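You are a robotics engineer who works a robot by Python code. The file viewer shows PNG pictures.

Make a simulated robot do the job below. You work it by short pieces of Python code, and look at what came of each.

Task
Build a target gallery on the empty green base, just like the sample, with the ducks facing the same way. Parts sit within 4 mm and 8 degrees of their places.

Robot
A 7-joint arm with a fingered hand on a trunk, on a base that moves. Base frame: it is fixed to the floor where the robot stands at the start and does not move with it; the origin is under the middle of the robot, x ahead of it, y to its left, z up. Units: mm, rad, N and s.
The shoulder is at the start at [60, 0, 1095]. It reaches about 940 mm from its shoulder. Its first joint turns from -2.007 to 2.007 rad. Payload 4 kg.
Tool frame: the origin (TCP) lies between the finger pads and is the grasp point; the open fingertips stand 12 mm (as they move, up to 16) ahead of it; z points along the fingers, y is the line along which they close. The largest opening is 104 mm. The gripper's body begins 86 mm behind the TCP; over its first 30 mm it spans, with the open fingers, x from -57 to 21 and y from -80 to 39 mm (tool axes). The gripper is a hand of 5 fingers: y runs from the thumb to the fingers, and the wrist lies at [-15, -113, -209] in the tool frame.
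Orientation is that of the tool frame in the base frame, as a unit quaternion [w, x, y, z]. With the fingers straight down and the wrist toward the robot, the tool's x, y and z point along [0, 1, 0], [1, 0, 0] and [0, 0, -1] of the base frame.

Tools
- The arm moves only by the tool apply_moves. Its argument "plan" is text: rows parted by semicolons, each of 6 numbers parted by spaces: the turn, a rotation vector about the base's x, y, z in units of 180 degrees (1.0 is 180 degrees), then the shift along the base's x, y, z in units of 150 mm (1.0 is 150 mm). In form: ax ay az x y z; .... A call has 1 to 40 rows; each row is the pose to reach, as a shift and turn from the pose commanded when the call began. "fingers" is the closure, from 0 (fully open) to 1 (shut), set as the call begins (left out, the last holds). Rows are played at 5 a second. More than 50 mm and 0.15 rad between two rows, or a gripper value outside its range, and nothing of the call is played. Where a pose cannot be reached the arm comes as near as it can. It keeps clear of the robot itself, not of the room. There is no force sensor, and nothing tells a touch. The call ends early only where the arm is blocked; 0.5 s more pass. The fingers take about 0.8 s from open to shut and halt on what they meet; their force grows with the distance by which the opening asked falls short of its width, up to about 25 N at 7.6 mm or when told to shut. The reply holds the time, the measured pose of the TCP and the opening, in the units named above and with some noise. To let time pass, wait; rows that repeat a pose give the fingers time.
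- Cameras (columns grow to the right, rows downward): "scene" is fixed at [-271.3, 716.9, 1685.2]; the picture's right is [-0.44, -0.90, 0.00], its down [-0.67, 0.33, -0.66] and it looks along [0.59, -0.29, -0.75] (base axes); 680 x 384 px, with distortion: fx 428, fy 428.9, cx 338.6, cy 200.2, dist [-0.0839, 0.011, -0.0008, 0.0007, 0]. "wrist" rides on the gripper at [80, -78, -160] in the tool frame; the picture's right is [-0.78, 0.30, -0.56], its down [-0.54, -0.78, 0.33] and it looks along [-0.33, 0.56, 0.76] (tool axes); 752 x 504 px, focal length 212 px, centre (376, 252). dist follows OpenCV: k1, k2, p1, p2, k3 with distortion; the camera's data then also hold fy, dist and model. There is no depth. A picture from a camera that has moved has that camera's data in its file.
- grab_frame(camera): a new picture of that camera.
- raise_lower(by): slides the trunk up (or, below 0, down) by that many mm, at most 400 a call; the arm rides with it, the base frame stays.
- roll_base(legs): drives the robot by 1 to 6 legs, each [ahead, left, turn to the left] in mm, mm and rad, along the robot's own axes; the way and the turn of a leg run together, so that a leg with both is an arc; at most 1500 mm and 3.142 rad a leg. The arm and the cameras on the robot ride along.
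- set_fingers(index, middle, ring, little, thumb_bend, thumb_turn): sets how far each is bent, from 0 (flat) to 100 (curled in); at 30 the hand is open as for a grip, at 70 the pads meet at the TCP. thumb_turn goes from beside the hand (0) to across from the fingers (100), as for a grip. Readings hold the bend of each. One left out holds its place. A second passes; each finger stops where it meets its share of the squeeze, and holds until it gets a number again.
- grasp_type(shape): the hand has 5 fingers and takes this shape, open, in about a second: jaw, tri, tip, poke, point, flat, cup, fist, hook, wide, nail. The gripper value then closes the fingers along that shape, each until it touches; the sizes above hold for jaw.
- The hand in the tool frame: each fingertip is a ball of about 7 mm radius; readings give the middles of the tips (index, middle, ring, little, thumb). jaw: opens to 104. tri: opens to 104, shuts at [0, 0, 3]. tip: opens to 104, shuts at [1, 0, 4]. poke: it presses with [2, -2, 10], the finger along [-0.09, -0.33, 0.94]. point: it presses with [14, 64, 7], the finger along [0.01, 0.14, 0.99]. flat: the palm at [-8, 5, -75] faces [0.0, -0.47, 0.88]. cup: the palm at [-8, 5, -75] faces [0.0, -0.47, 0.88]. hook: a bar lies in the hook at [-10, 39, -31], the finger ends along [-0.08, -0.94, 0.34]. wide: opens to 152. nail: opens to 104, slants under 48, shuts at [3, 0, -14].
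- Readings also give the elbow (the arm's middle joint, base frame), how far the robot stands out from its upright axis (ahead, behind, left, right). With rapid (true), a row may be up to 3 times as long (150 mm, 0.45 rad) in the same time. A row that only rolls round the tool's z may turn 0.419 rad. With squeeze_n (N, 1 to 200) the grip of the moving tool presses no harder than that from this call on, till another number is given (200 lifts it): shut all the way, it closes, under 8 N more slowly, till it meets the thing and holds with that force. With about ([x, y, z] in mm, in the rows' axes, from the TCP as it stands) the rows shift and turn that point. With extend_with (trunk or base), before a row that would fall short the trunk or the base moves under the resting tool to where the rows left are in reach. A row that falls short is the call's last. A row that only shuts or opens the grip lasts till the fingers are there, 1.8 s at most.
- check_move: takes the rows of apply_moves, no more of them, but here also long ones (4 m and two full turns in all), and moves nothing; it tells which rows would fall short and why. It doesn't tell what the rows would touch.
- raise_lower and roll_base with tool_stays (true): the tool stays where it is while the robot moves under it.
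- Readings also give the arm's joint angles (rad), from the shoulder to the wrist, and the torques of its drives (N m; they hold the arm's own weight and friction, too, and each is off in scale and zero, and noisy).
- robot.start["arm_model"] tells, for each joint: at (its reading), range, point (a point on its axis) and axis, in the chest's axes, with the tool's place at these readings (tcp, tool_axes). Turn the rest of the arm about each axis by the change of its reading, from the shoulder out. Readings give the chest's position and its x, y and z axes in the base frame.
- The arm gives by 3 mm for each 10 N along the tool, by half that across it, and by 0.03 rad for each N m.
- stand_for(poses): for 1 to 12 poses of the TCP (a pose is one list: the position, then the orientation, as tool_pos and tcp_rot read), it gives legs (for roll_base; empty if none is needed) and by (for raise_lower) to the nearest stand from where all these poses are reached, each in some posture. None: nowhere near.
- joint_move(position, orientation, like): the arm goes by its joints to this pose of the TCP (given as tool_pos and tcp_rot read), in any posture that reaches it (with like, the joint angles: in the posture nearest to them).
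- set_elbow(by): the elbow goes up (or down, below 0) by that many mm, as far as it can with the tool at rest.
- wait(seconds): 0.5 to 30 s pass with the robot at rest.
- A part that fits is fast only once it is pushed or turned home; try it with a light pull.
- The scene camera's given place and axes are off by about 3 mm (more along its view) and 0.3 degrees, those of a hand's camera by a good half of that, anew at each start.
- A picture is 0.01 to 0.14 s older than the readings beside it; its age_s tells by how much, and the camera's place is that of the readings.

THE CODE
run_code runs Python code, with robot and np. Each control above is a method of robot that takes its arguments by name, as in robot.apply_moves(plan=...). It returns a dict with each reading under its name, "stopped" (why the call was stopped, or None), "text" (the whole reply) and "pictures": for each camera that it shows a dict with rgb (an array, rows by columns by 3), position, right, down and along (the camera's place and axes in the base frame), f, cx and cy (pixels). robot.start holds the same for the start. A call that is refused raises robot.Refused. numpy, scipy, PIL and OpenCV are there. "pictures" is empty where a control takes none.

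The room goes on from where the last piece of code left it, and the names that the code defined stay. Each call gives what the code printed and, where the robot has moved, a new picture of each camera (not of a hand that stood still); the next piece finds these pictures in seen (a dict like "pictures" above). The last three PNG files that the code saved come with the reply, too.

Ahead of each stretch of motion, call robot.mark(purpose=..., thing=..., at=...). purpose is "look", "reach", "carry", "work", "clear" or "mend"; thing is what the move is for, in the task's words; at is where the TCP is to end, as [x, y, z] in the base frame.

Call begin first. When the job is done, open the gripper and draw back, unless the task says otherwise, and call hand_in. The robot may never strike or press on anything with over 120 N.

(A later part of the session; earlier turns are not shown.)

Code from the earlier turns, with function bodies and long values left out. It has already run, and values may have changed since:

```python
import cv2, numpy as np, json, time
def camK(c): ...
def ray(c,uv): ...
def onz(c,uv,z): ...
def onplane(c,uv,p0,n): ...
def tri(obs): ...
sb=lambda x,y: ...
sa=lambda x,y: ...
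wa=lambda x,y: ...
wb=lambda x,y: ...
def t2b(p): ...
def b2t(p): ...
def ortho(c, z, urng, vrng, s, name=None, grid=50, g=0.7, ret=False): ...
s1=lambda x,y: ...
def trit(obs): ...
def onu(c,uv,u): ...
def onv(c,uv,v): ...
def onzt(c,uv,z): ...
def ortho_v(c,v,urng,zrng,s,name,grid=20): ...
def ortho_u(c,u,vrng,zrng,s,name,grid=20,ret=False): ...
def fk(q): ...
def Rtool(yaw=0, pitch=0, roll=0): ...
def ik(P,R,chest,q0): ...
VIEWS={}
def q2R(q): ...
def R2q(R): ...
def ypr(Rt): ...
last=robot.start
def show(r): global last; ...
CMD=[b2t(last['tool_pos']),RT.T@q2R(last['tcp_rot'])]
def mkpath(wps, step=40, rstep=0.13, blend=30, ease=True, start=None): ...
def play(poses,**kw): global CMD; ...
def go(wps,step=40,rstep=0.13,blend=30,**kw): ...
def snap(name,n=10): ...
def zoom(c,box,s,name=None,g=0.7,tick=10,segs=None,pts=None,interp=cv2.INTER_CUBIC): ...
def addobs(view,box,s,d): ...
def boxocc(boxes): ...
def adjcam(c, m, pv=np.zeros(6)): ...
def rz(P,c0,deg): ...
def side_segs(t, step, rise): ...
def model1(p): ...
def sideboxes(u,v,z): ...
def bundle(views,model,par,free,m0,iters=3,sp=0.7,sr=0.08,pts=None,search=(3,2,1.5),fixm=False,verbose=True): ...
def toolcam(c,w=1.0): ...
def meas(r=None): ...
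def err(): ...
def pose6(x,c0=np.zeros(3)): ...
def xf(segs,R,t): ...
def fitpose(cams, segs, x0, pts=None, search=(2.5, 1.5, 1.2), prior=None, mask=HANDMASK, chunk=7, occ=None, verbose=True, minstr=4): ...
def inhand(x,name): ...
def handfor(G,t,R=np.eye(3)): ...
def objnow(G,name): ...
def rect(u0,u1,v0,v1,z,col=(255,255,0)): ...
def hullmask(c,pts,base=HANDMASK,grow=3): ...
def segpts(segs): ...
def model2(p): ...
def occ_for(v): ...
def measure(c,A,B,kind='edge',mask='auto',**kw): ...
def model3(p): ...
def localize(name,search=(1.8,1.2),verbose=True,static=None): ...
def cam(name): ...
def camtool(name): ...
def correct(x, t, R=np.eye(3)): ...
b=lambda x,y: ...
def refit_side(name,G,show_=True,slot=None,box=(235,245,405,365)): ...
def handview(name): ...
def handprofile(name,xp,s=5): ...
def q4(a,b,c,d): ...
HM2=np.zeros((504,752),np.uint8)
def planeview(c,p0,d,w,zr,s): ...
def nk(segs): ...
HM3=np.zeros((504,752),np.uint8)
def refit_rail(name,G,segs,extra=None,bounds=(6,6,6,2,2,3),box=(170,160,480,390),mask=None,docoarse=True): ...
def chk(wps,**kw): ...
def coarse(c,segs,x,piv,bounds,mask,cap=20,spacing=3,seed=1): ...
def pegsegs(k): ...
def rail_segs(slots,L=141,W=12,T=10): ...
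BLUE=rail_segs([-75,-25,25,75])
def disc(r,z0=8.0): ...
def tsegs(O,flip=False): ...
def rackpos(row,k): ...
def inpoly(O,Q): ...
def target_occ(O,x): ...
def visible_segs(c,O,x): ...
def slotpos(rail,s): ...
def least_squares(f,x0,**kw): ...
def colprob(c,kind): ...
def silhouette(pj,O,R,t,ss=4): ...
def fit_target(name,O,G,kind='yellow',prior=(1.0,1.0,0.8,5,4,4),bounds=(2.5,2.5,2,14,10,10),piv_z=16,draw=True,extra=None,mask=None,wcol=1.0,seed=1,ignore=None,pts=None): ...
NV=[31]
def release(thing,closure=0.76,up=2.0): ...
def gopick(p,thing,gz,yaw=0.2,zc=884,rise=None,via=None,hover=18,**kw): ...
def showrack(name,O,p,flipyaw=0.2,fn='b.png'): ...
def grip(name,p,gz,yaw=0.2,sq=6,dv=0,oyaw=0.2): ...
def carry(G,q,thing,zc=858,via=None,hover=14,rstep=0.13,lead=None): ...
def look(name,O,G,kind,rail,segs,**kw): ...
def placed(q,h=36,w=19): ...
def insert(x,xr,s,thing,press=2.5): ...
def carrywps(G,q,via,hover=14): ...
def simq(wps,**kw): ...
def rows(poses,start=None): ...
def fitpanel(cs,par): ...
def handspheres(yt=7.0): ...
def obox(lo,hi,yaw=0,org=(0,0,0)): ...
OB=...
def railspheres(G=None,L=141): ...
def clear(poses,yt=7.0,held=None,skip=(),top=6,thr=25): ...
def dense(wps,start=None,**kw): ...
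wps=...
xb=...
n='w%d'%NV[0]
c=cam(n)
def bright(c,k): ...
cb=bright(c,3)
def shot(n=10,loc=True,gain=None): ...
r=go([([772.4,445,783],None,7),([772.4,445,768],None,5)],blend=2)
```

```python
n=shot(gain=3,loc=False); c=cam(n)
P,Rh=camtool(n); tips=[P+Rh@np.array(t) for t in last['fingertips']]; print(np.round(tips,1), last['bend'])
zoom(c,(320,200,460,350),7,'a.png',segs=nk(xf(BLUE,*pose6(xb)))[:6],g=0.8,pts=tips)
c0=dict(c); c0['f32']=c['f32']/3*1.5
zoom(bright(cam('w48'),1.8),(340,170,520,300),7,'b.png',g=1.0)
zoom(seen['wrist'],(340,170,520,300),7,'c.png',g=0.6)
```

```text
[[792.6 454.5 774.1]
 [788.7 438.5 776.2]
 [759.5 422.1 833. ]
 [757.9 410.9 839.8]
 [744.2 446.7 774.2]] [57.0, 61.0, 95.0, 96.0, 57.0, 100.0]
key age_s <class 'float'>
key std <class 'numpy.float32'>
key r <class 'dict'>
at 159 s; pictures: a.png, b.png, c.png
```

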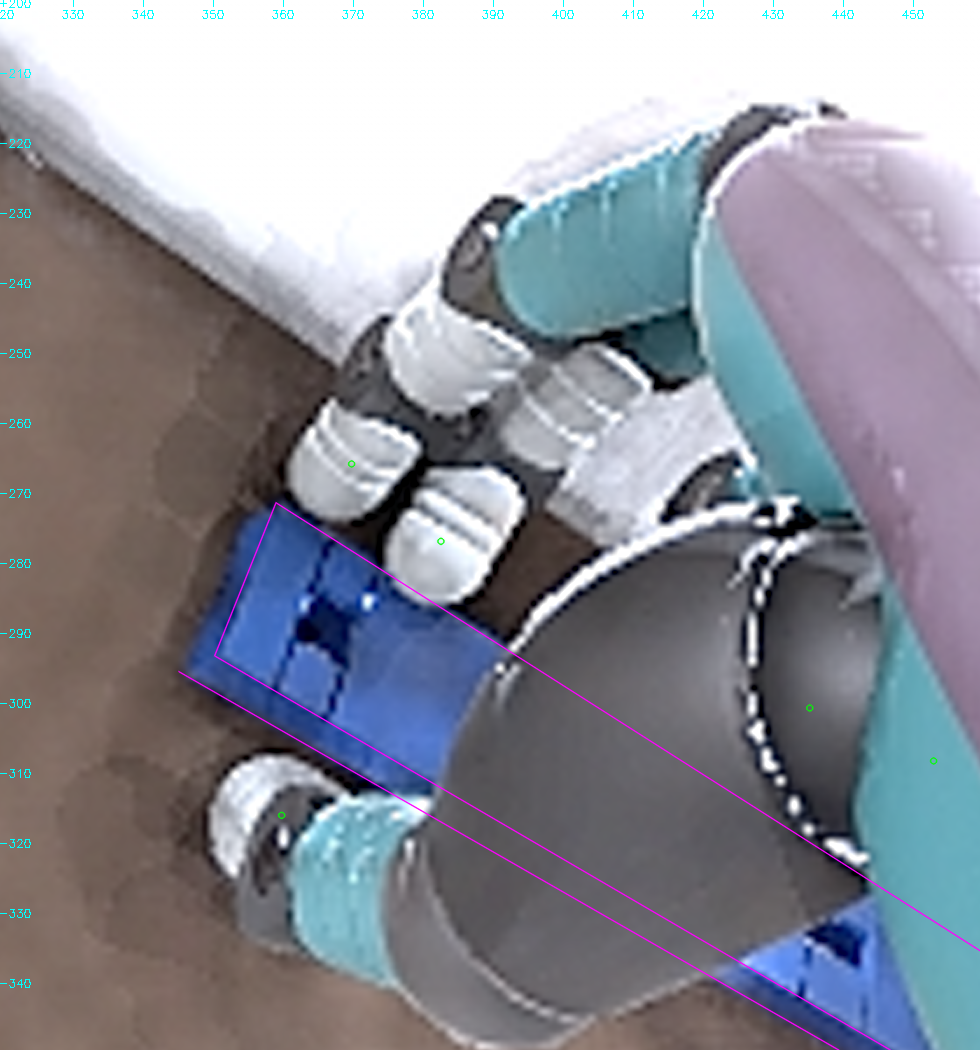

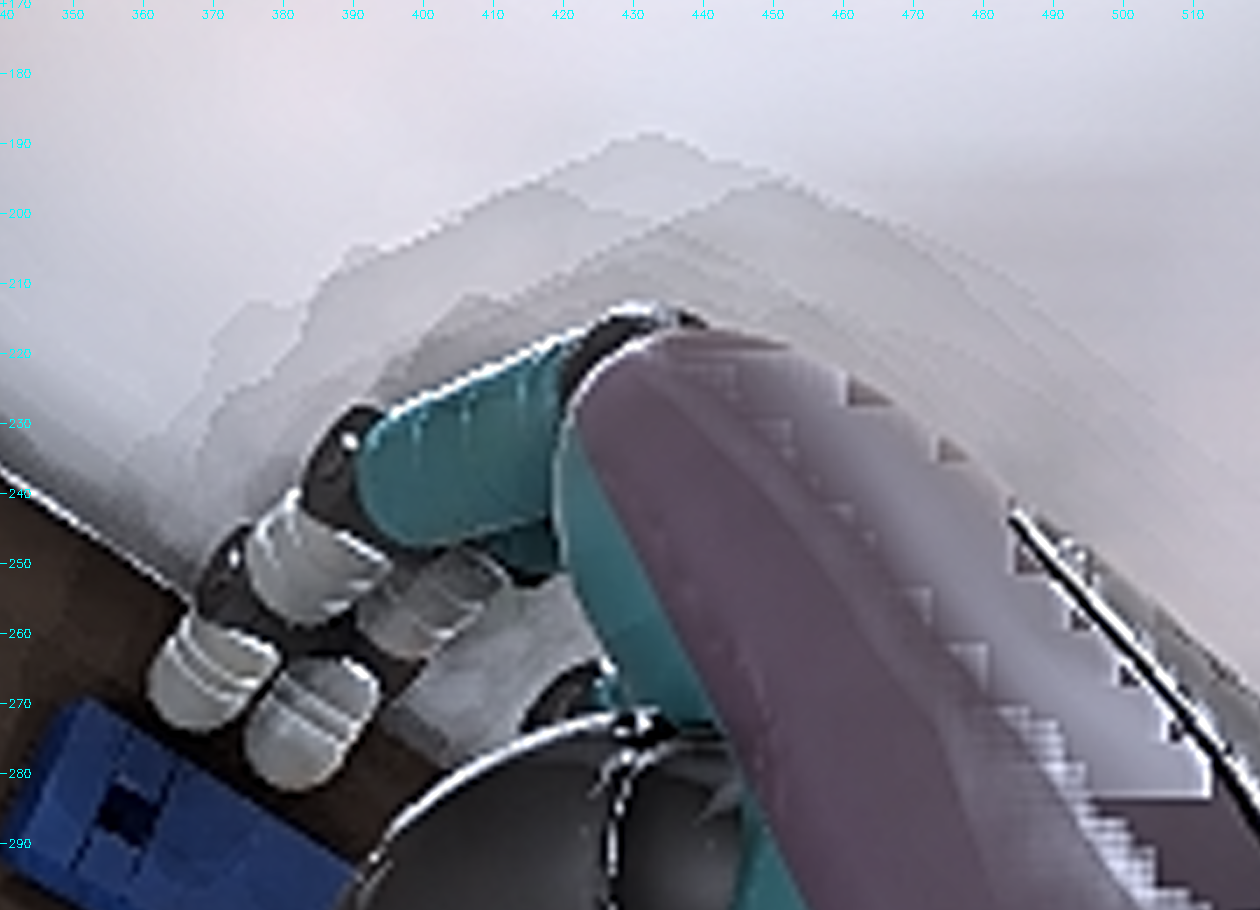

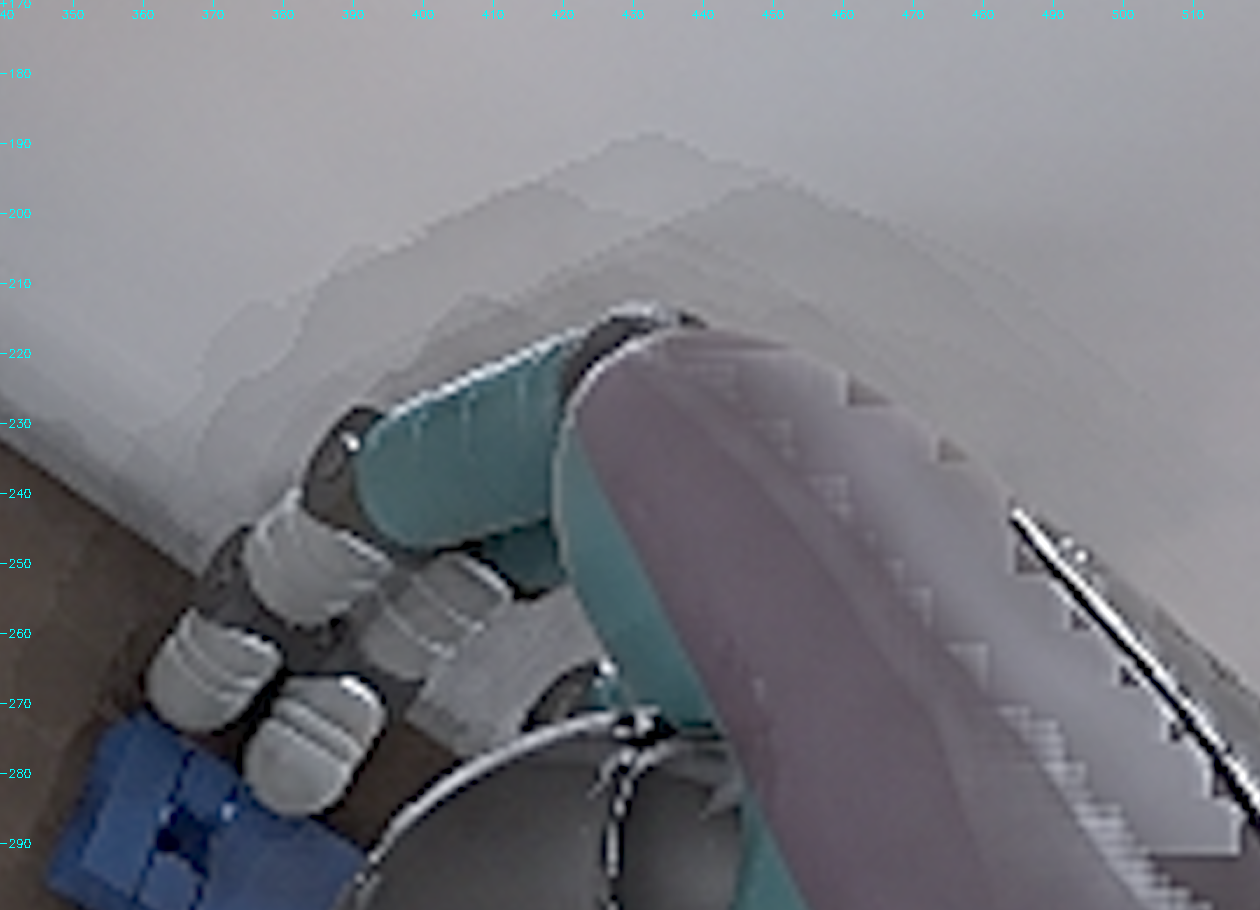

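```python
print(last['chest position'], [k for k in last.keys()])
def jac(q,pt_tool=(0,0,0)):
    J=[]
    p0,r0,_=fk(q); a=p0+r0@np.array(pt_tool,float)
    for i in range(7):
        dq=np.array(q,float); dq[i]+=1e-4; p,r,_=fk(dq); J.append((p+r@np.array(pt_tool,float)-a)/1e-4/1000)
    return np.array(J)
q=np.array(last['joint angles']); print(fk(q)[0]+b2t(last['chest position']),meas()[0])
dt=np.array(last['joint torques'])-np.array([0.07,-24.21,3.53,-4.17,-0.72,0.26,0.04])
for pt in [(-8.6,20,9),(-9,50,-36)]:
    J=jac(q,pt); print(J.round(2).T); F,res,_,_=np.linalg.lstsq(J,-dt,rcond=None); print(pt,'force on hand',F,'res',-dt-J@F)
```

```text
[27.4, 144.4, 1094.8] ['stopped', 'text', 't', 'tool_pos', 'tcp_rot', 'grip_width', 'shape', 'bend', 'fingertips', 'joint angles', 'joint torques', 'elbow', "joints allow a turn about the tool's z of", 'trunk travel left (down, up)', 'robot x, y, heading', 'stands out', 'chest position', 'chest axes', 'pictures']
[770.32 442.02 775.99] [768.36 446.89 778.1 ]
[[ 0.3  -0.32 -0.11 -0.44 -0.14  0.02  0.  ]
 [-0.66 -0.06  0.44  0.12  0.04  0.25  0.02]
 [ 0.   -0.71  0.18 -0.29 -0.09  0.02  0.  ]]
(-8.6, 20, 9) force on hand [-13.61   0.92  16.3 ] res [-0.18 -0.08 -0.28  0.15 -0.44  0.02 -0.07]
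[[ 0.3  -0.28 -0.1  -0.41 -0.11  0.02  0.  ]
 [-0.69 -0.05  0.4   0.15  0.    0.23 -0.03]
 [ 0.   -0.73  0.18 -0.31 -0.11  0.03  0.  ]]
(-9, 50, -36) force on hand [-15.47   0.41  15.68] res [ 0.06  0.    0.06  0.01  0.07  0.06 -0.03]
at 159 s; pictures: none, as the robot has not moved
```

```python
robot.mark(purpose='mend',thing='free end of the blue rail',at=t2b(np.array([762,445,790.])).tolist())
r=play([(np.array([767,445,780.]),CMD[1]),(np.array([763,445,787.]),CMD[1]),(np.array([762,445,789.]),CMD[1])])
print(r['fingertips'],r['bend'])
n=shot(gain=2.2,loc=False); c=cam(n); P,Rh=camtool(n)
# joints of the index finger on its outer side plane
ct=Rh.T@(b2t(c['position'])-P)
for nm,uv in [('DIP',(372,250.5)),('PIP',(388,235.5)),('PIP back',(388,227.5)),('MCP back',(432,212.5))]:
    d=Rh.T@(onzt(c,np.array(uv,float),700)-b2t(c['position']))
    print(nm,[(ct+d*(xx-ct[0])/d[0]).round(1) for xx in (10,14,18)])
zoom(c,(320,200,460,350),7,'a.png',segs=nk(xf(BLUE,*pose6(xb)))[:6],g=0.8)
```

```text
t 160.4 stop None | tcp(t) [761.27 445.9  789.3 ] ypr [ 0.45 -0.16 -0.02] w 35.7 | q [-0.148, 1.346, 0.782, 1.056, 1.482, -0.785, -1.74] elbow [ 468.  182. 1173.]
   err [-0.73  0.9   0.3 ] [0.02 0.16 0.15] rows 3 torq [1.01, -24.86, 3.91, -4.33, -0.72, 0.05, 0.03]
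[[7.4, 24.2, 4.5], [-7.0, 26.9, 4.5], [-24.9, -7.3, -55.3], [-36.1, -8.8, -62.1], [0.3, -25.2, 2.3]] [57.0, 54.0, 95.0, 96.0, 57.0, 100.0]
DIP [array([10. , 42.7,  7.1]), array([14. , 35.8, -2.6]), array([ 18. ,  28.8, -12.2])]
PIP [array([ 10. ,  51.1, -16.5]), array([ 14. ,  43.7, -24.8]), array([ 18. ,  36.2, -33.2])]
PIP back [array([ 10. ,  65.7, -10.2]), array([ 14. ,  57.4, -18.8]), array([ 18. ,  49.1, -27.5])]
MCP back [array([ 10. ,  43.8, -73.9]), array([ 14. ,  36.8, -78.9]), array([ 18. ,  29.8, -83.9])]
at 160 s; pictures: scene, wrist, a.png
```

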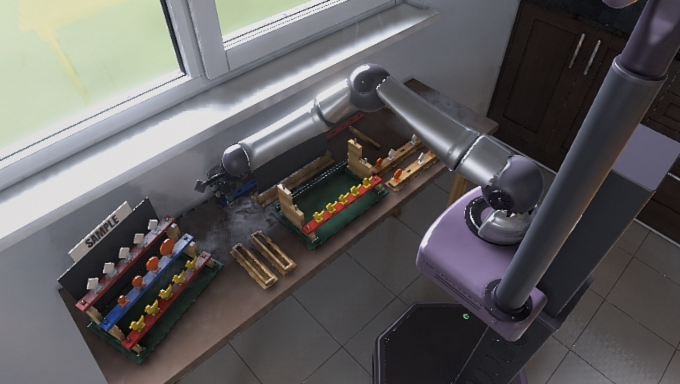

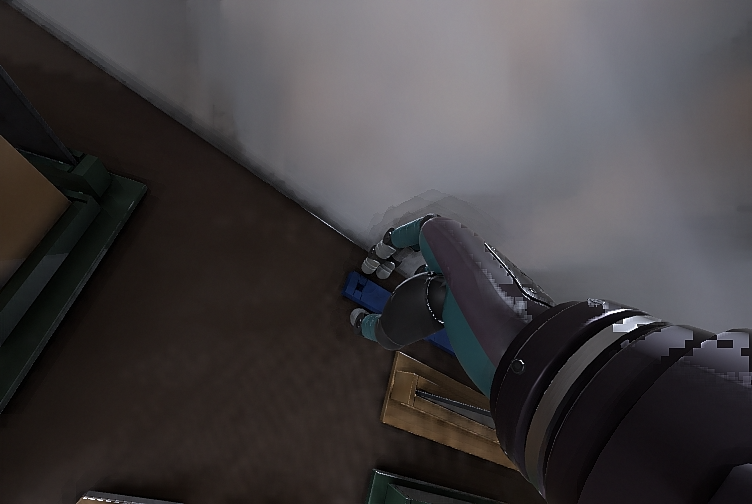

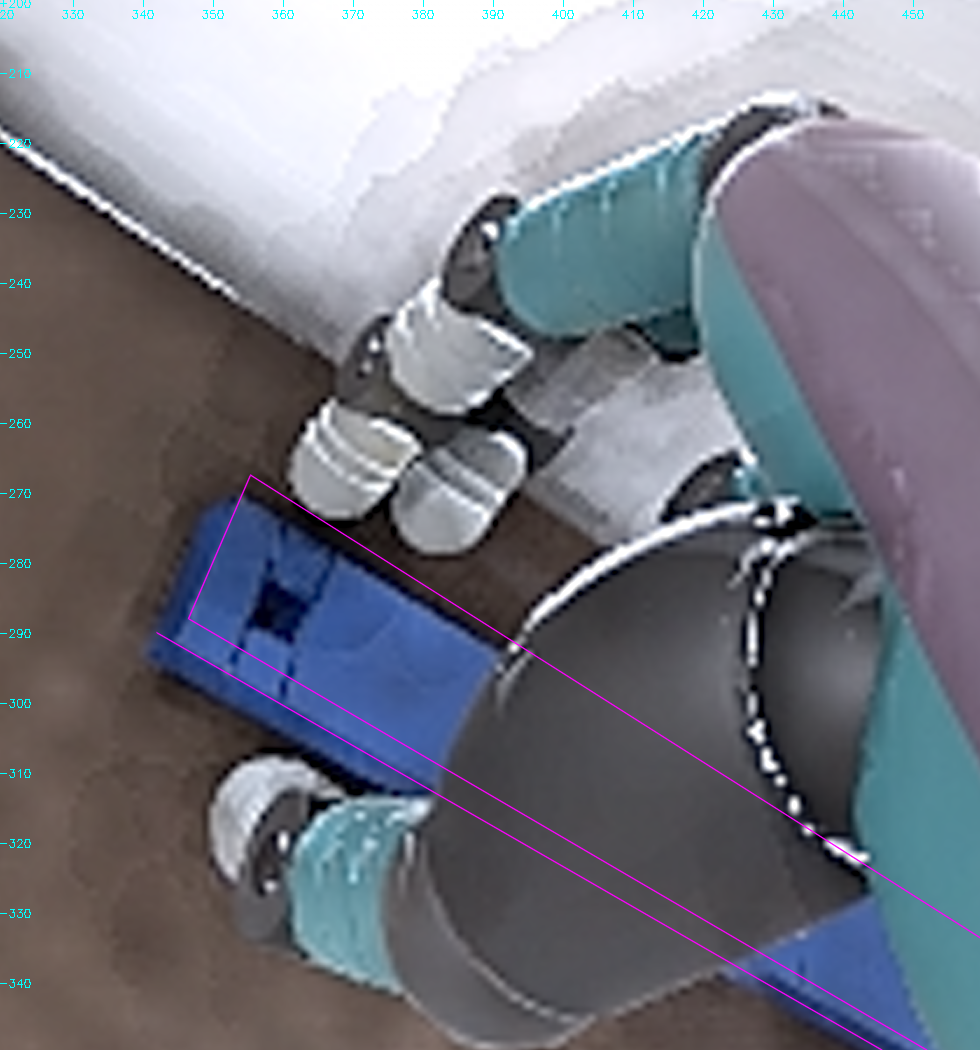

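```python
OB['wall']=obox([815,-600,0],[900,1000,2000])
xb2=fitpose([c],BLUE,xb+[-1.2,1.5,0,0,0,1.2],search=(2.5,1.2,1),prior=[3,3,0.3,0.1,0.3,1.],mask=HM2,minstr=2.5)
R_,t_=pose6(xb2); print('back face at v=446',(R_@[12,125,0]+t_),'left end',R_@[0,141,0]+t_)
robot.mark(purpose='reach',thing='free end of the blue rail',at=t2b(np.array([746,446,770.])).tolist())
r=go([([746.5,446,786],Rtool(4.5),9)])
r=play([(CMD[0],CMD[1])],fingers=0.26); print(r['fingertips'],r['bend'])
n=shot(gain=2.2,loc=False); c=cam(n); P,Rh=camtool(n); tips=[P+Rh@np.array(t) for t in last['fingertips']]; print(np.round(tips,1))
xb2=fitpose([c],BLUE,xb2,search=(2.5,1.2,1),prior=[3,3,0.3,0.1,0.3,1.],mask=HM2,minstr=2.5)
R_,t_=pose6(xb2); print('back face at v=446',(R_@[12,125,0]+t_),'left end',R_@[0,141,0]+t_)
zoom(c,(310,180,470,370),6,'a.png',segs=nk(xf(BLUE,*pose6(xb2)))[:12],g=0.8,pts=tips)
```

```text
fit [771.45 319.72 767.99  -0.01  -0.11   1.23] sd [0.23 0.22 0.3  0.1  0.29 0.12] n [20] rms 0.37
back face at v=446 [780.76 444.95 768.  ] left end [768.42 460.69 767.97]
t 161.3 stop None | tcp(t) [743.89 447.49 786.  ] ypr [ 4.55 -0.28  0.19] w 33.6 | q [-0.127, 1.325, 0.775, 1.134, 1.447, -0.742, -1.735] elbow [ 466.  176. 1179.]
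   err [-2.61  1.49  0.  ] [-0.22  0.27  0.05] rows 2 torq [0.94, -24.6, 4.03, -4.03, -0.63, 0.23, 0.0]
t 162.1 stop None | tcp(t) [743.73 447.65 786.1 ] ypr [ 4.55 -0.28  0.19] w 76.9 | q [-0.127, 1.325, 0.775, 1.134, 1.449, -0.744, -1.735] elbow [ 466.  176. 1179.]
   err [-2.77  1.65  0.1 ] [-0.22  0.27  0.05] rows 1 torq [0.51, -23.91, 4.01, -4.3, -0.61, 0.12, 0.0]
[[9.3, 45.1, 3.6], [-8.5, 45.3, 3.7], [-24.9, -7.3, -55.3], [-36.1, -8.8, -62.1], [-0.5, -47.5, 3.4]] [41.0, 40.0, 95.0, 96.0, 41.0, 99.0]
[[788.1 460.4 782.2]
 [789.7 442.7 782.2]
 [738.8 422.4 841.5]
 [738.2 411.1 848.4]
 [696.6 443.3 782.9]]
fit [770.83 319.7  767.99  -0.01  -0.13   1.4 ] sd [0.48 3.   0.3  0.1  0.3  0.23] n [8] rms 0.16
back face at v=446 [779.77 444.96 767.99] left end [767.38 460.66 767.96]
at 162 s; pictures: scene, wrist, a.png
```

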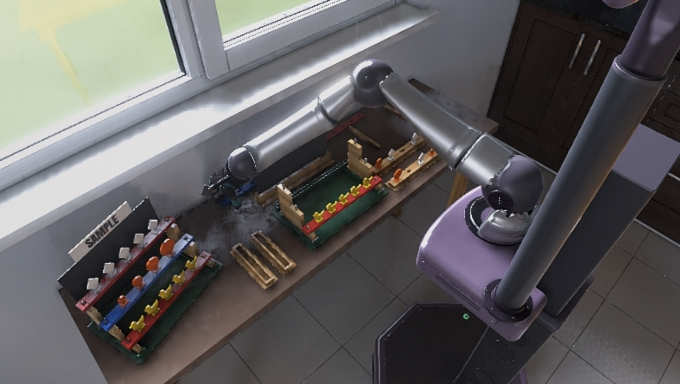

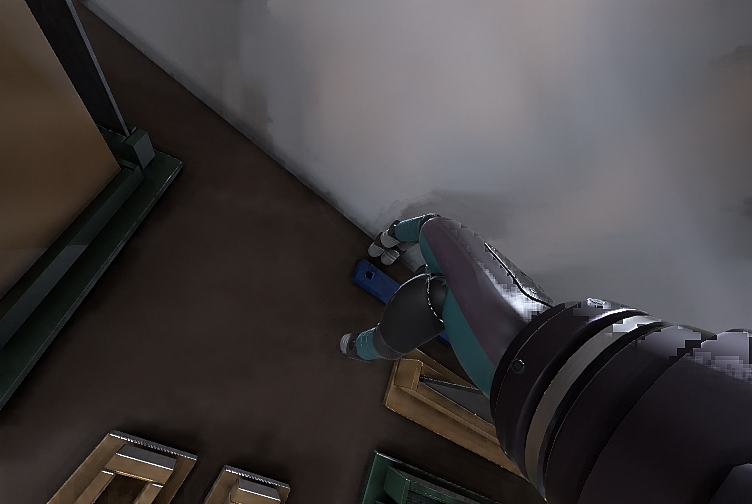

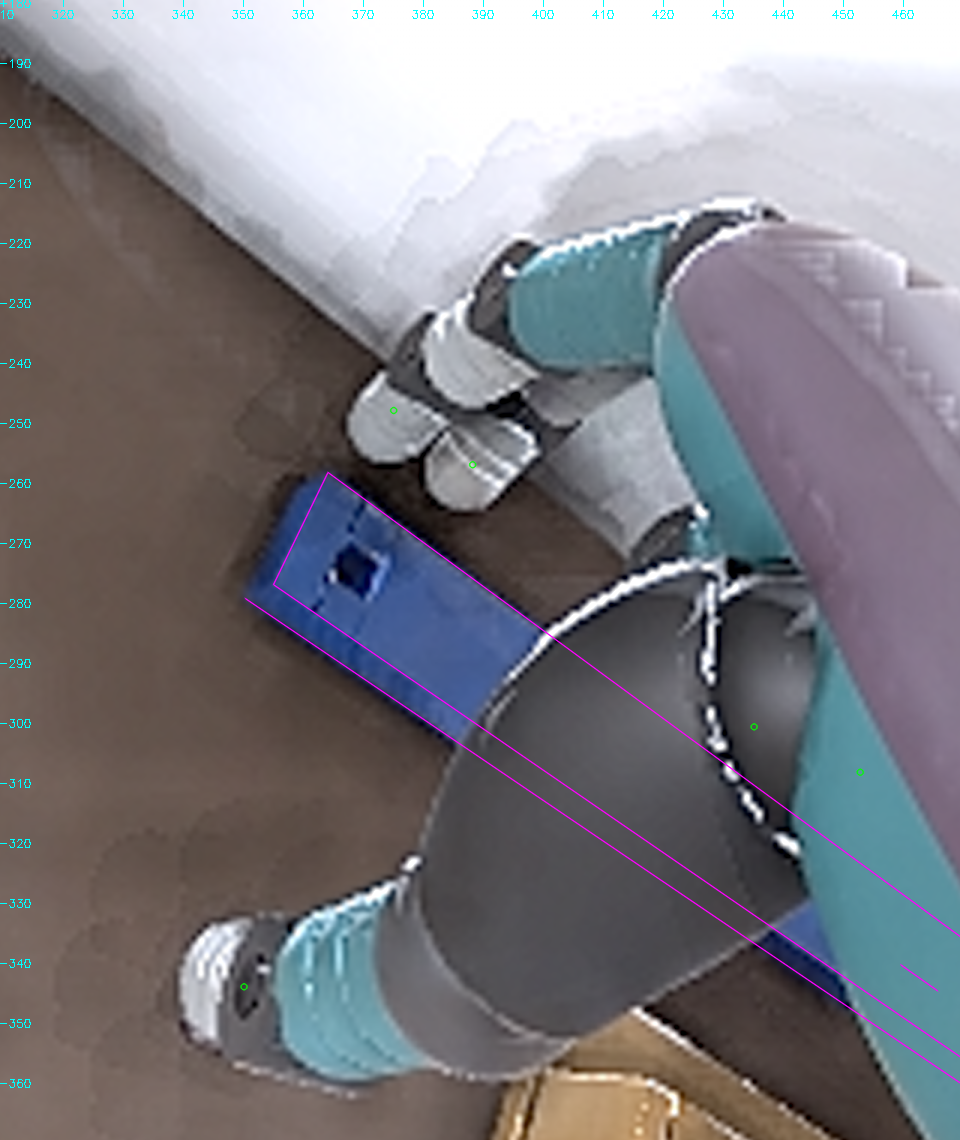

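```python
clear([(np.array([745,443,770.]),Rtool(4.5))],45)
r=go([([747.8,442,779],None,6),([747.8,442,768.6],None,4.5)],blend=2)
P,Rh=meas(); print(np.round([P+Rh@np.array(t) for t in r['fingertips']],1),r['bend'])
```

```text
wall (5.5, 'finger', [745, 443, 770])
    panel (16.3, 'flange', [745, 443, 770])
t 163.7 stop None | tcp(t) [748.09 442.04 772.3 ] ypr [4.64 0.19 0.28] w 77.1 | q [-0.129, 1.349, 0.756, 1.126, 1.415, -0.719, -1.707] elbow [ 467.  176. 1174.]
   err [0.29 0.04 3.7 ] [-0.27 -0.22  0.14] rows 5 torq [0.28, -20.0, 2.5, -3.05, -0.22, 0.07, 0.02]
[[792.3 454.9 768.8]
 [793.9 437.2 768.8]
 [742.6 416.9 827.7]
 [742.  405.6 834.5]
 [700.8 437.7 768.7]] [40.0, 41.0, 95.0, 96.0, 41.0, 99.0]
at 164 s; pictures: scene, wrist
```

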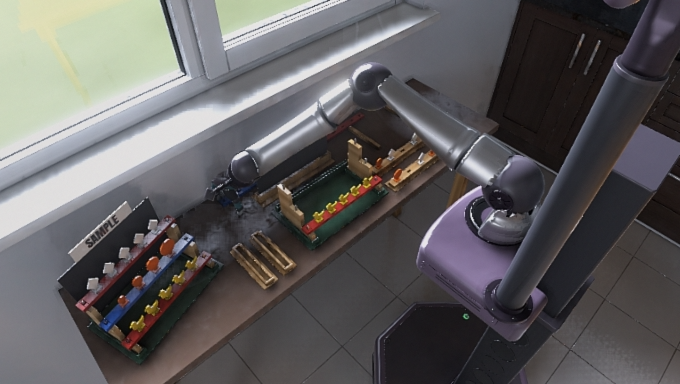

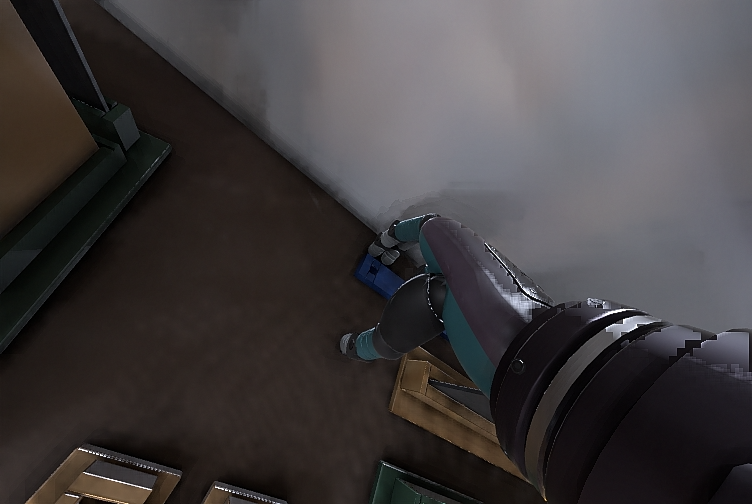

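```python
r=play([(CMD[0]+[0,0,1.0],CMD[1])],fingers=1.0,squeeze_n=10); print(r['fingertips'],r['bend'])
n=shot(gain=2.2,loc=False); c=cam(n); P,Rh=camtool(n); tips=[P+Rh@np.array(t) for t in last['fingertips']]; print(np.round(tips,1))
a=np.radians(5.5); x0=np.r_[P[0]+124*np.sin(a)-0.5,P[1]-122,768,0,0,5.5]
xb3=coarse(c,BLUE,x0,P-[0,0,4],(5,5,1,1,1,3),HM3,cap=12)
xb3=fitpose([c],BLUE,xb3,search=(2,1.2,1),prior=[3,3,0.3,0.1,0.3,1.],mask=HM3,minstr=2.5)
R_,t_=pose6(xb3); print('left end',R_@[0,141,0]+t_)
zoom(c,(310,220,480,400),6,'a.png',segs=nk(xf(BLUE,*pose6(xb3)))[:12],g=0.8,pts=tips)
```

```text
t 164.6 stop None | tcp(t) [747.73 442.57 772.3 ] ypr [ 4.48 -0.03  0.16] w 62.2 | q [-0.129, 1.349, 0.757, 1.126, 1.421, -0.721, -1.712] elbow [ 467.  176. 1174.]
   err [-0.07  0.57  2.7 ] [-0.16  0.02 -0.02] rows 1 torq [0.36, -21.68, 3.53, -2.9, -0.13, -0.04, -0.1]
[[9.5, 39.9, 4.6], [-8.4, 38.6, 2.5], [-24.9, -7.3, -55.3], [-36.1, -8.8, -62.1], [-0.2, -37.3, 3.5]] [45.0, 46.0, 95.0, 96.0, 47.0, 100.0]
[[786.5 455.2 767.5]
 [786.7 437.3 769.6]
 [742.2 417.4 827.5]
 [741.6 406.1 834.3]
 [710.3 439.5 768.6]]
fit [754.26 320.58 753.41   5.24   4.79   3.37] sd [0.2  0.3  0.3  0.1  0.3  0.14] n [18] rms 0.93
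left end [746.52 460.75 766.6 ]
at 165 s; pictures: scene, wrist, a.png
```

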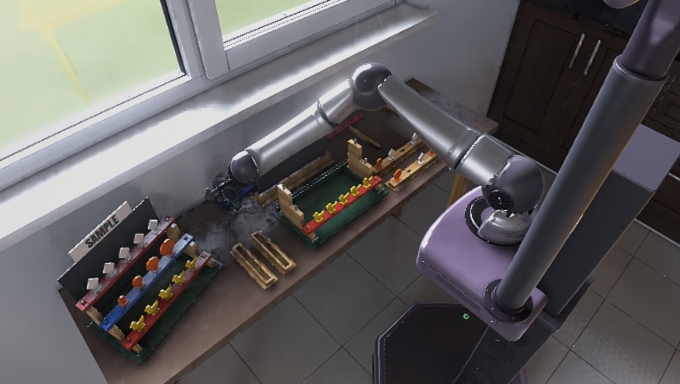

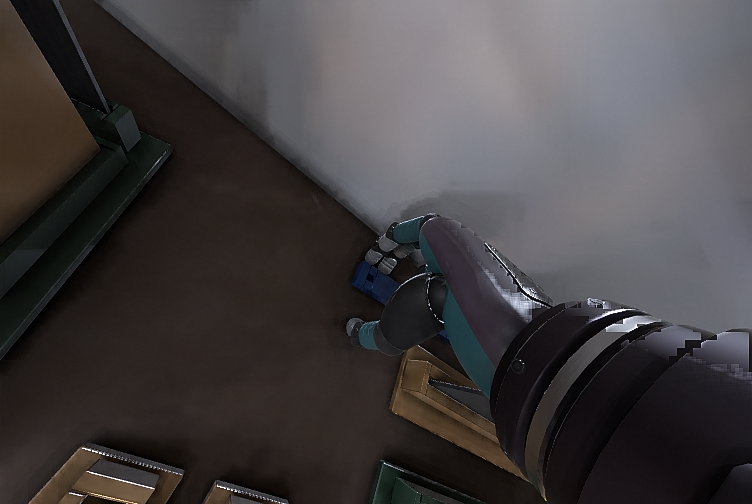

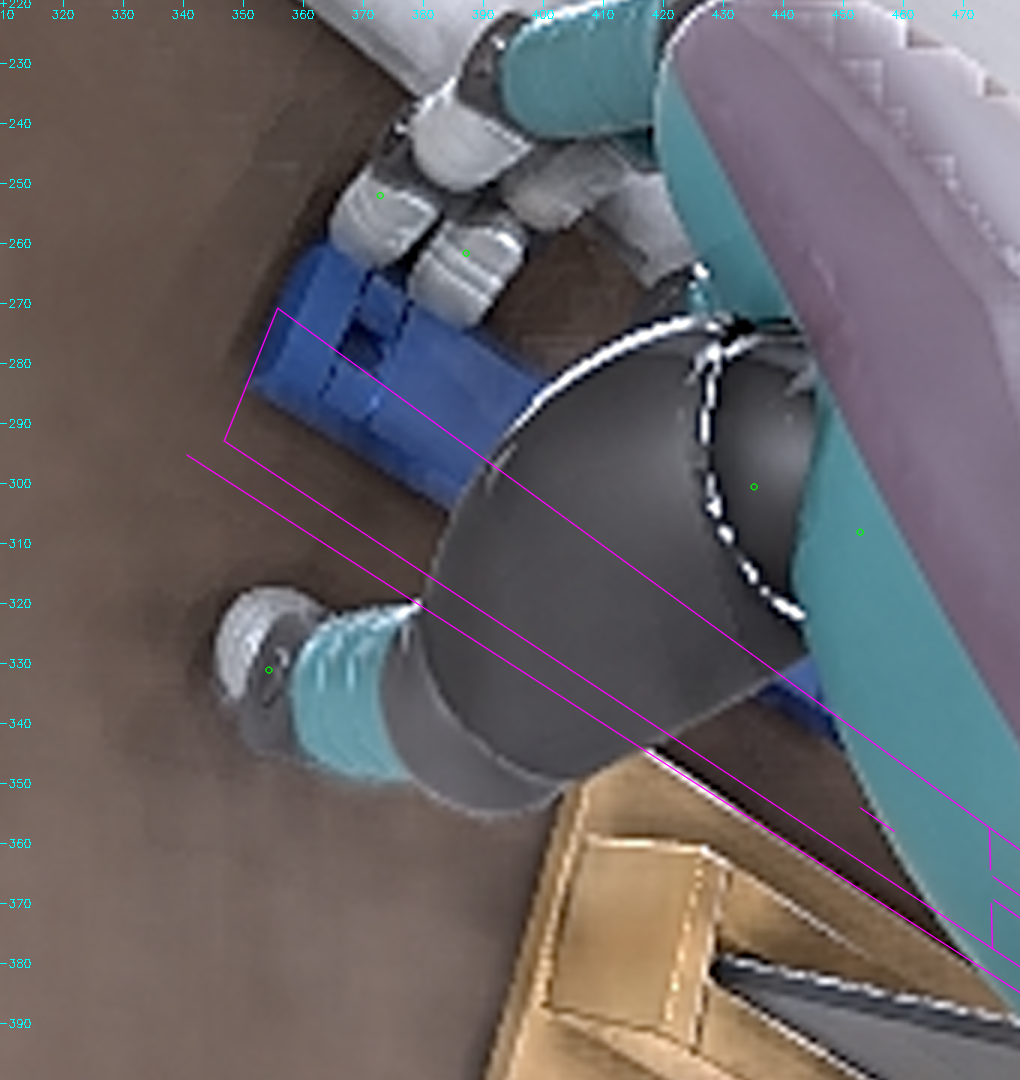

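```python
n=shot(gain=2.2,loc=False); r=VIEWS[n]['r']; print({k:r.get(k) for k in ['t','fingertips','bend','grip_width','joint torques']})
c=cam(n); zoom(c,(310,220,480,400),6,'a.png',g=0.8)
```

```text
{'t': 164.6, 'fingertips': [[9.5, 39.9, 4.6], [-8.4, 38.6, 2.5], [-24.9, -7.3, -55.3], [-36.1, -8.8, -62.1], [-0.2, -37.3, 3.5]], 'bend': [45.0, 46.0, 95.0, 96.0, 47.0, 100.0], 'grip_width': 62.2, 'joint torques': [0.36, -21.68, 3.53, -2.9, -0.13, -0.04, -0.1]}
at 165 s; pictures: a.png
```

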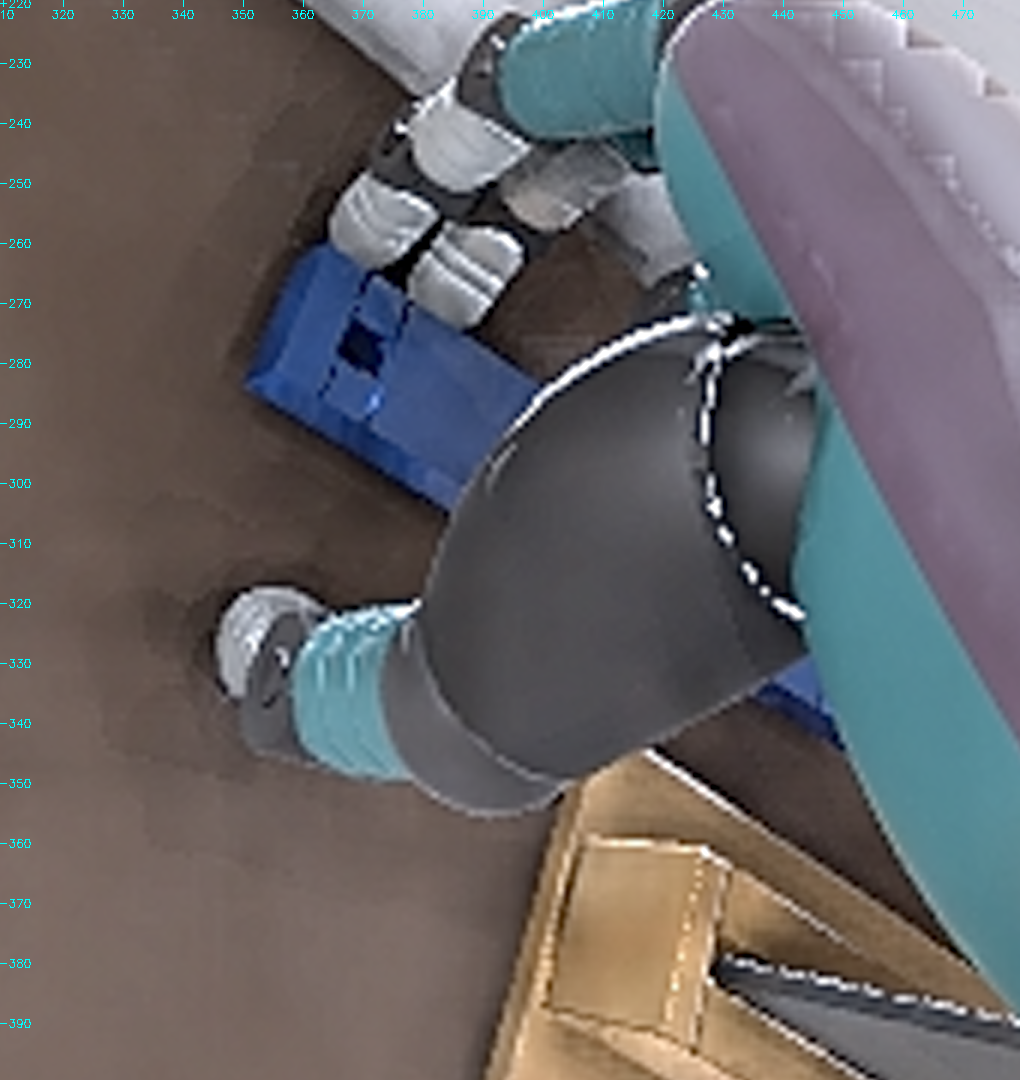

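```python
r=play([(CMD[0]+[0,0,2.3],CMD[1])]*4,fingers=1.0,squeeze_n=10); print(r['fingertips'],r['bend'])
n=shot(gain=2.2,loc=False); c=cam(n); P,Rh=camtool(n); tips=[P+Rh@np.array(t) for t in last['fingertips']]; print(np.round(tips,1))
zoom(c,(310,220,480,400),6,'a.png',g=0.8,pts=tips)
```

```text
t 166.5 stop None | tcp(t) [746.01 441.73 772.9 ] ypr [ 4.48 -0.12  0.22] w 32.4 | q [-0.126, 1.344, 0.759, 1.131, 1.424, -0.723, -1.714] elbow [ 468.  174. 1173.]
   err [-1.79 -0.27  1.  ] [-0.23  0.11 -0.02] rows 4 torq [0.22, -22.21, 3.51, -3.3, -0.29, -0.03, -0.07]
[[8.9, 14.6, 5.1], [-8.0, 20.5, 3.8], [-24.9, -7.3, -55.3], [-36.1, -8.8, -62.1], [-0.3, -33.3, 2.9]] [63.0, 59.0, 95.0, 96.0, 54.0, 100.0]
[[759.9 451.6 767.9]
 [767.1 435.2 769.3]
 [740.9 416.4 828.5]
 [740.2 405.2 835.3]
 [712.9 438.7 770.2]]
at 167 s; pictures: scene, wrist, a.png
```

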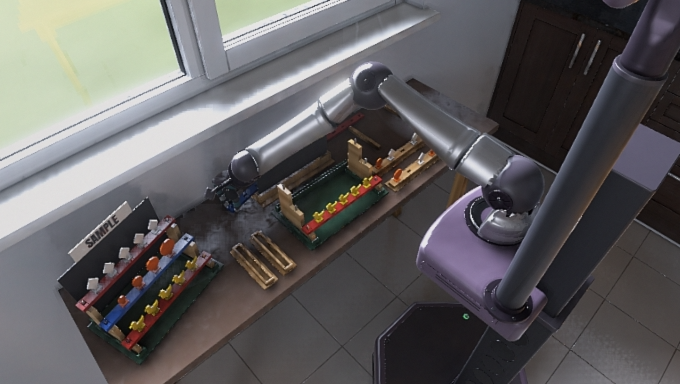

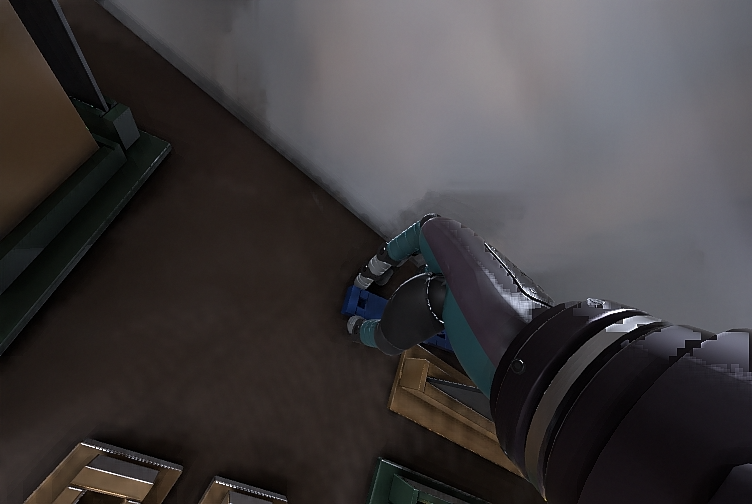

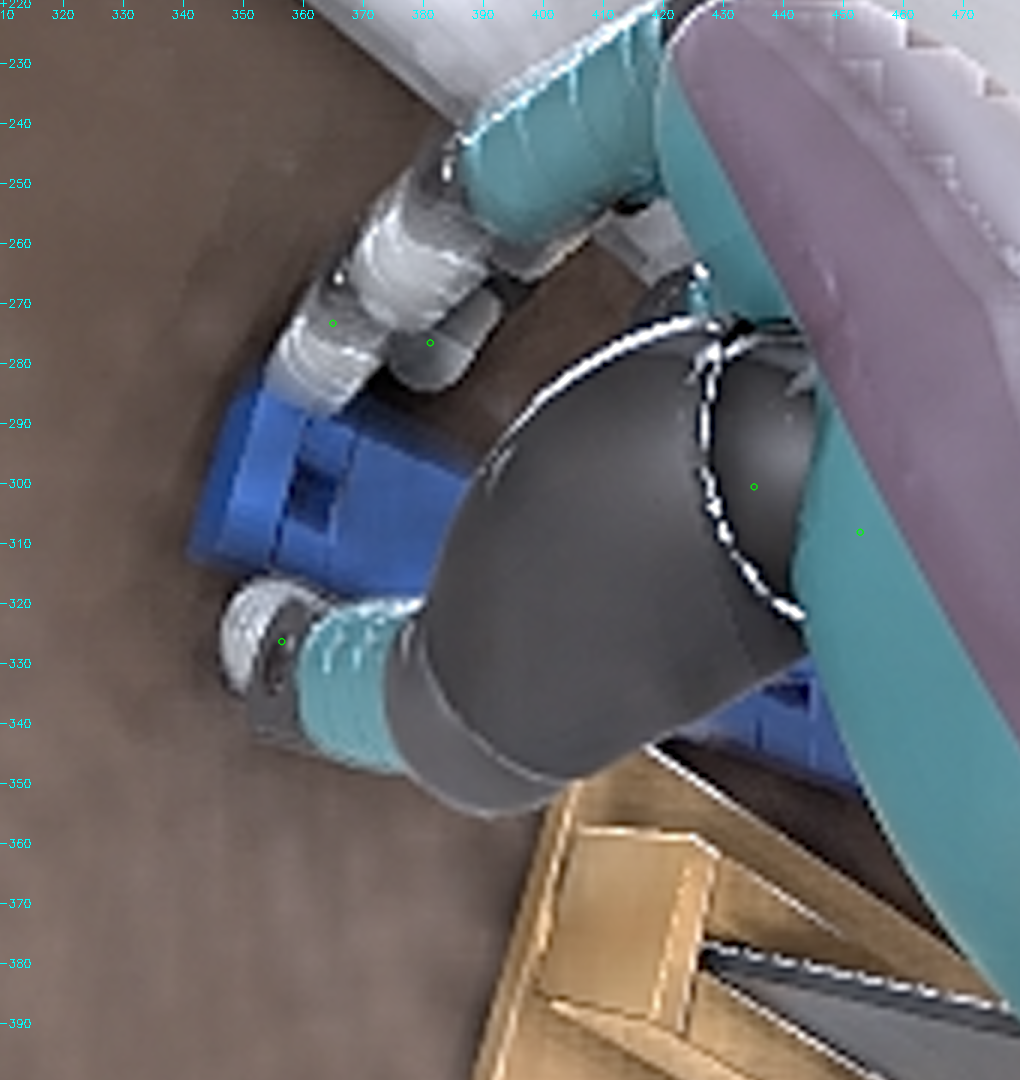

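```python
n=shot(gain=2.2,loc=False); c=cam(n)
ortho(c,769,(690,800),(320,480),7,'a.png',grid=10)
ortho(cam('w51'),763,(660,800),(320,480),5,'b.png',grid=10)
ortho(c,763,(660,800),(320,480),5,'c.png',grid=10); print(n)
```

```text
w55
at 167 s; pictures: a.png, b.png, c.png
```

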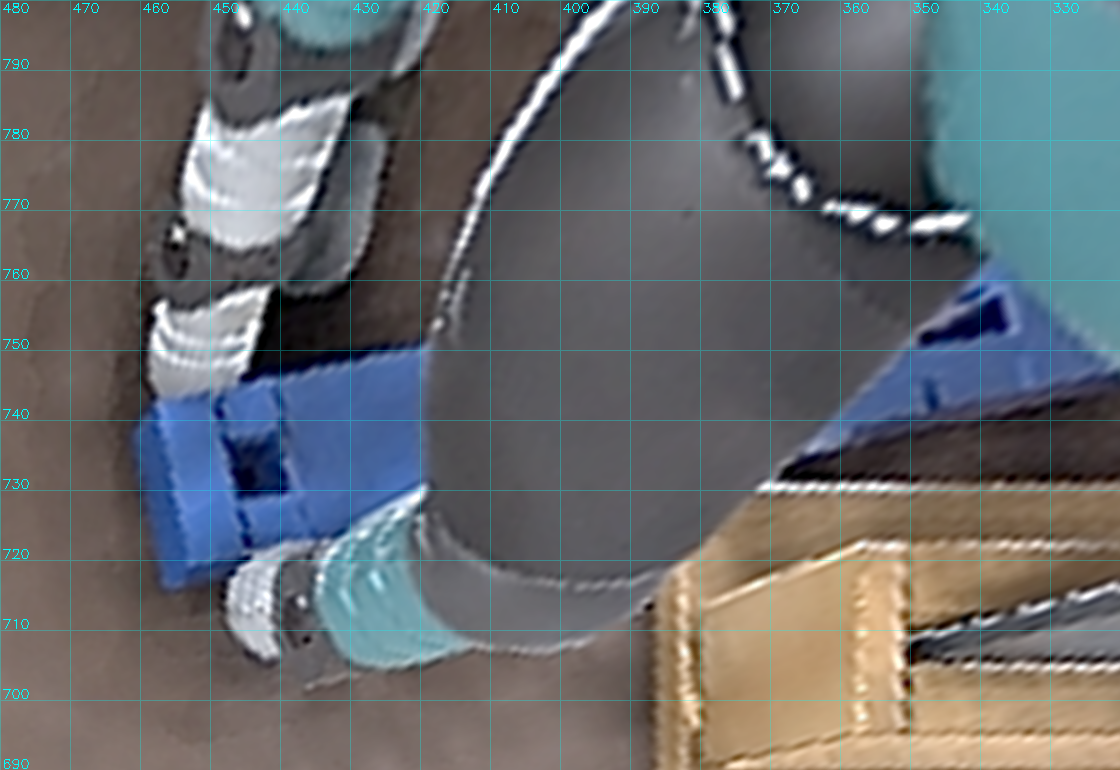

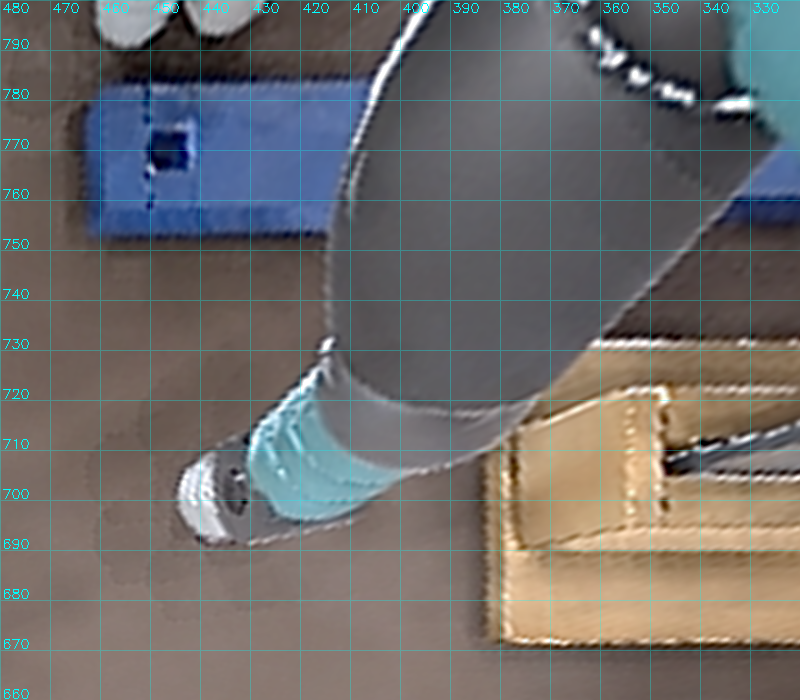

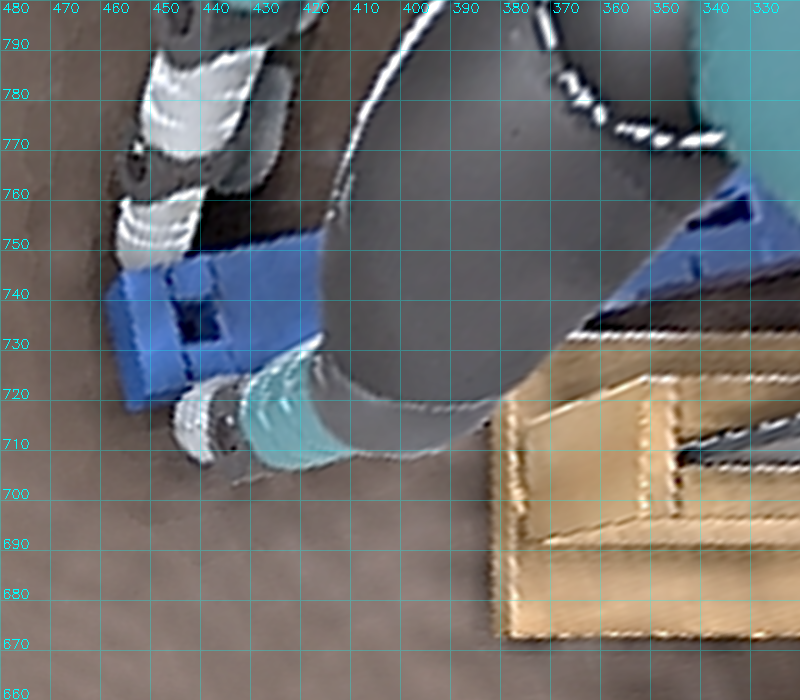

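```python
OB['pstand']=obox([672,97,758],[733,383,764])
wps=[([749,450,775],Rtool(7.5),8),([750,468,775.5],Rtool(11),14),([718,568,775.5],Rtool(15),24)]
for yo in (-14,-2):
    Gd=(Rtool(0).T@np.eye(3),np.array([-126,yo,3.]))
    print(yo); clear(dense(wps,blend=8)[2:],19,railspheres(Gd),skip=())
print(chk(wps,blend=8,rstep=0.06))
```

```text
-14
    pstand (0.5, 'held', [749, 455, 775])
    pstand2 (14.9, 'held', [749, 455, 775])
    wall (16.6, 'held', [749, 472, 775])
    s_discs (16.6, 'camera', [718, 568, 776])
    panel (21.3, 'flange', [749, 455, 775])
-2
    wall (4.8, 'held', [749, 472, 775])
    pstand (11.9, 'held', [749, 455, 775])
    s_discs (16.6, 'camera', [718, 568, 776])
    panel (21.3, 'flange', [749, 455, 775])
True
at 167 s; pictures: scene, wrist
```

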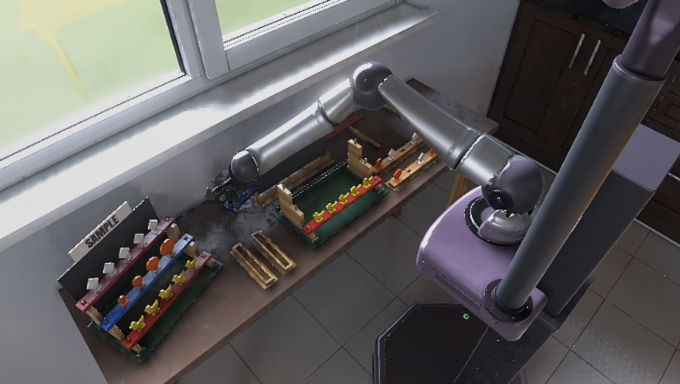

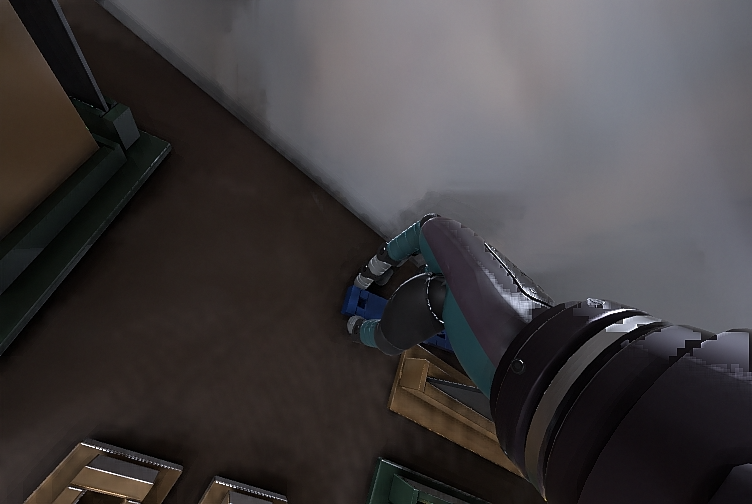

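```python
robot.mark(purpose='work',thing='blue rail, drawn out from behind the panel',at=t2b(np.array([718,568,775.])).tolist())
r=go([([749,449,775],Rtool(7.5),6),([748,480,775.5],Rtool(11),12)],blend=6,rstep=0.06); print(r['fingertips'],r['bend'])
n=shot(gain=2.0,loc=False); c=cam(n)
ortho(c,771,(690,810),(320,520),6,'a.png',grid=10)
```

```text
t 169.3 stop None | tcp(t) [747.76 480.38 775.7 ] ypr [11.19  0.2  -0.12] w 18.1 | q [-0.171, 1.377, 0.794, 1.052, 1.464, -0.689, -1.866] elbow [ 468.  192. 1165.]
   err [-0.24  0.38  0.2 ] [ 0.15 -0.17  0.19] rows 5 torq [1.34, -24.78, 4.21, -4.86, -0.63, 0.29, -0.11]
[[10.0, 6.2, 5.7], [-9.1, 10.8, 1.3], [-25.2, -5.3, -64.8], [-37.0, -6.2, -70.3], [1.0, -25.7, 3.3]] [68.0, 69.0, 100.0, 100.0, 56.0, 100.0]
at 169 s; pictures: scene, wrist, a.png
```

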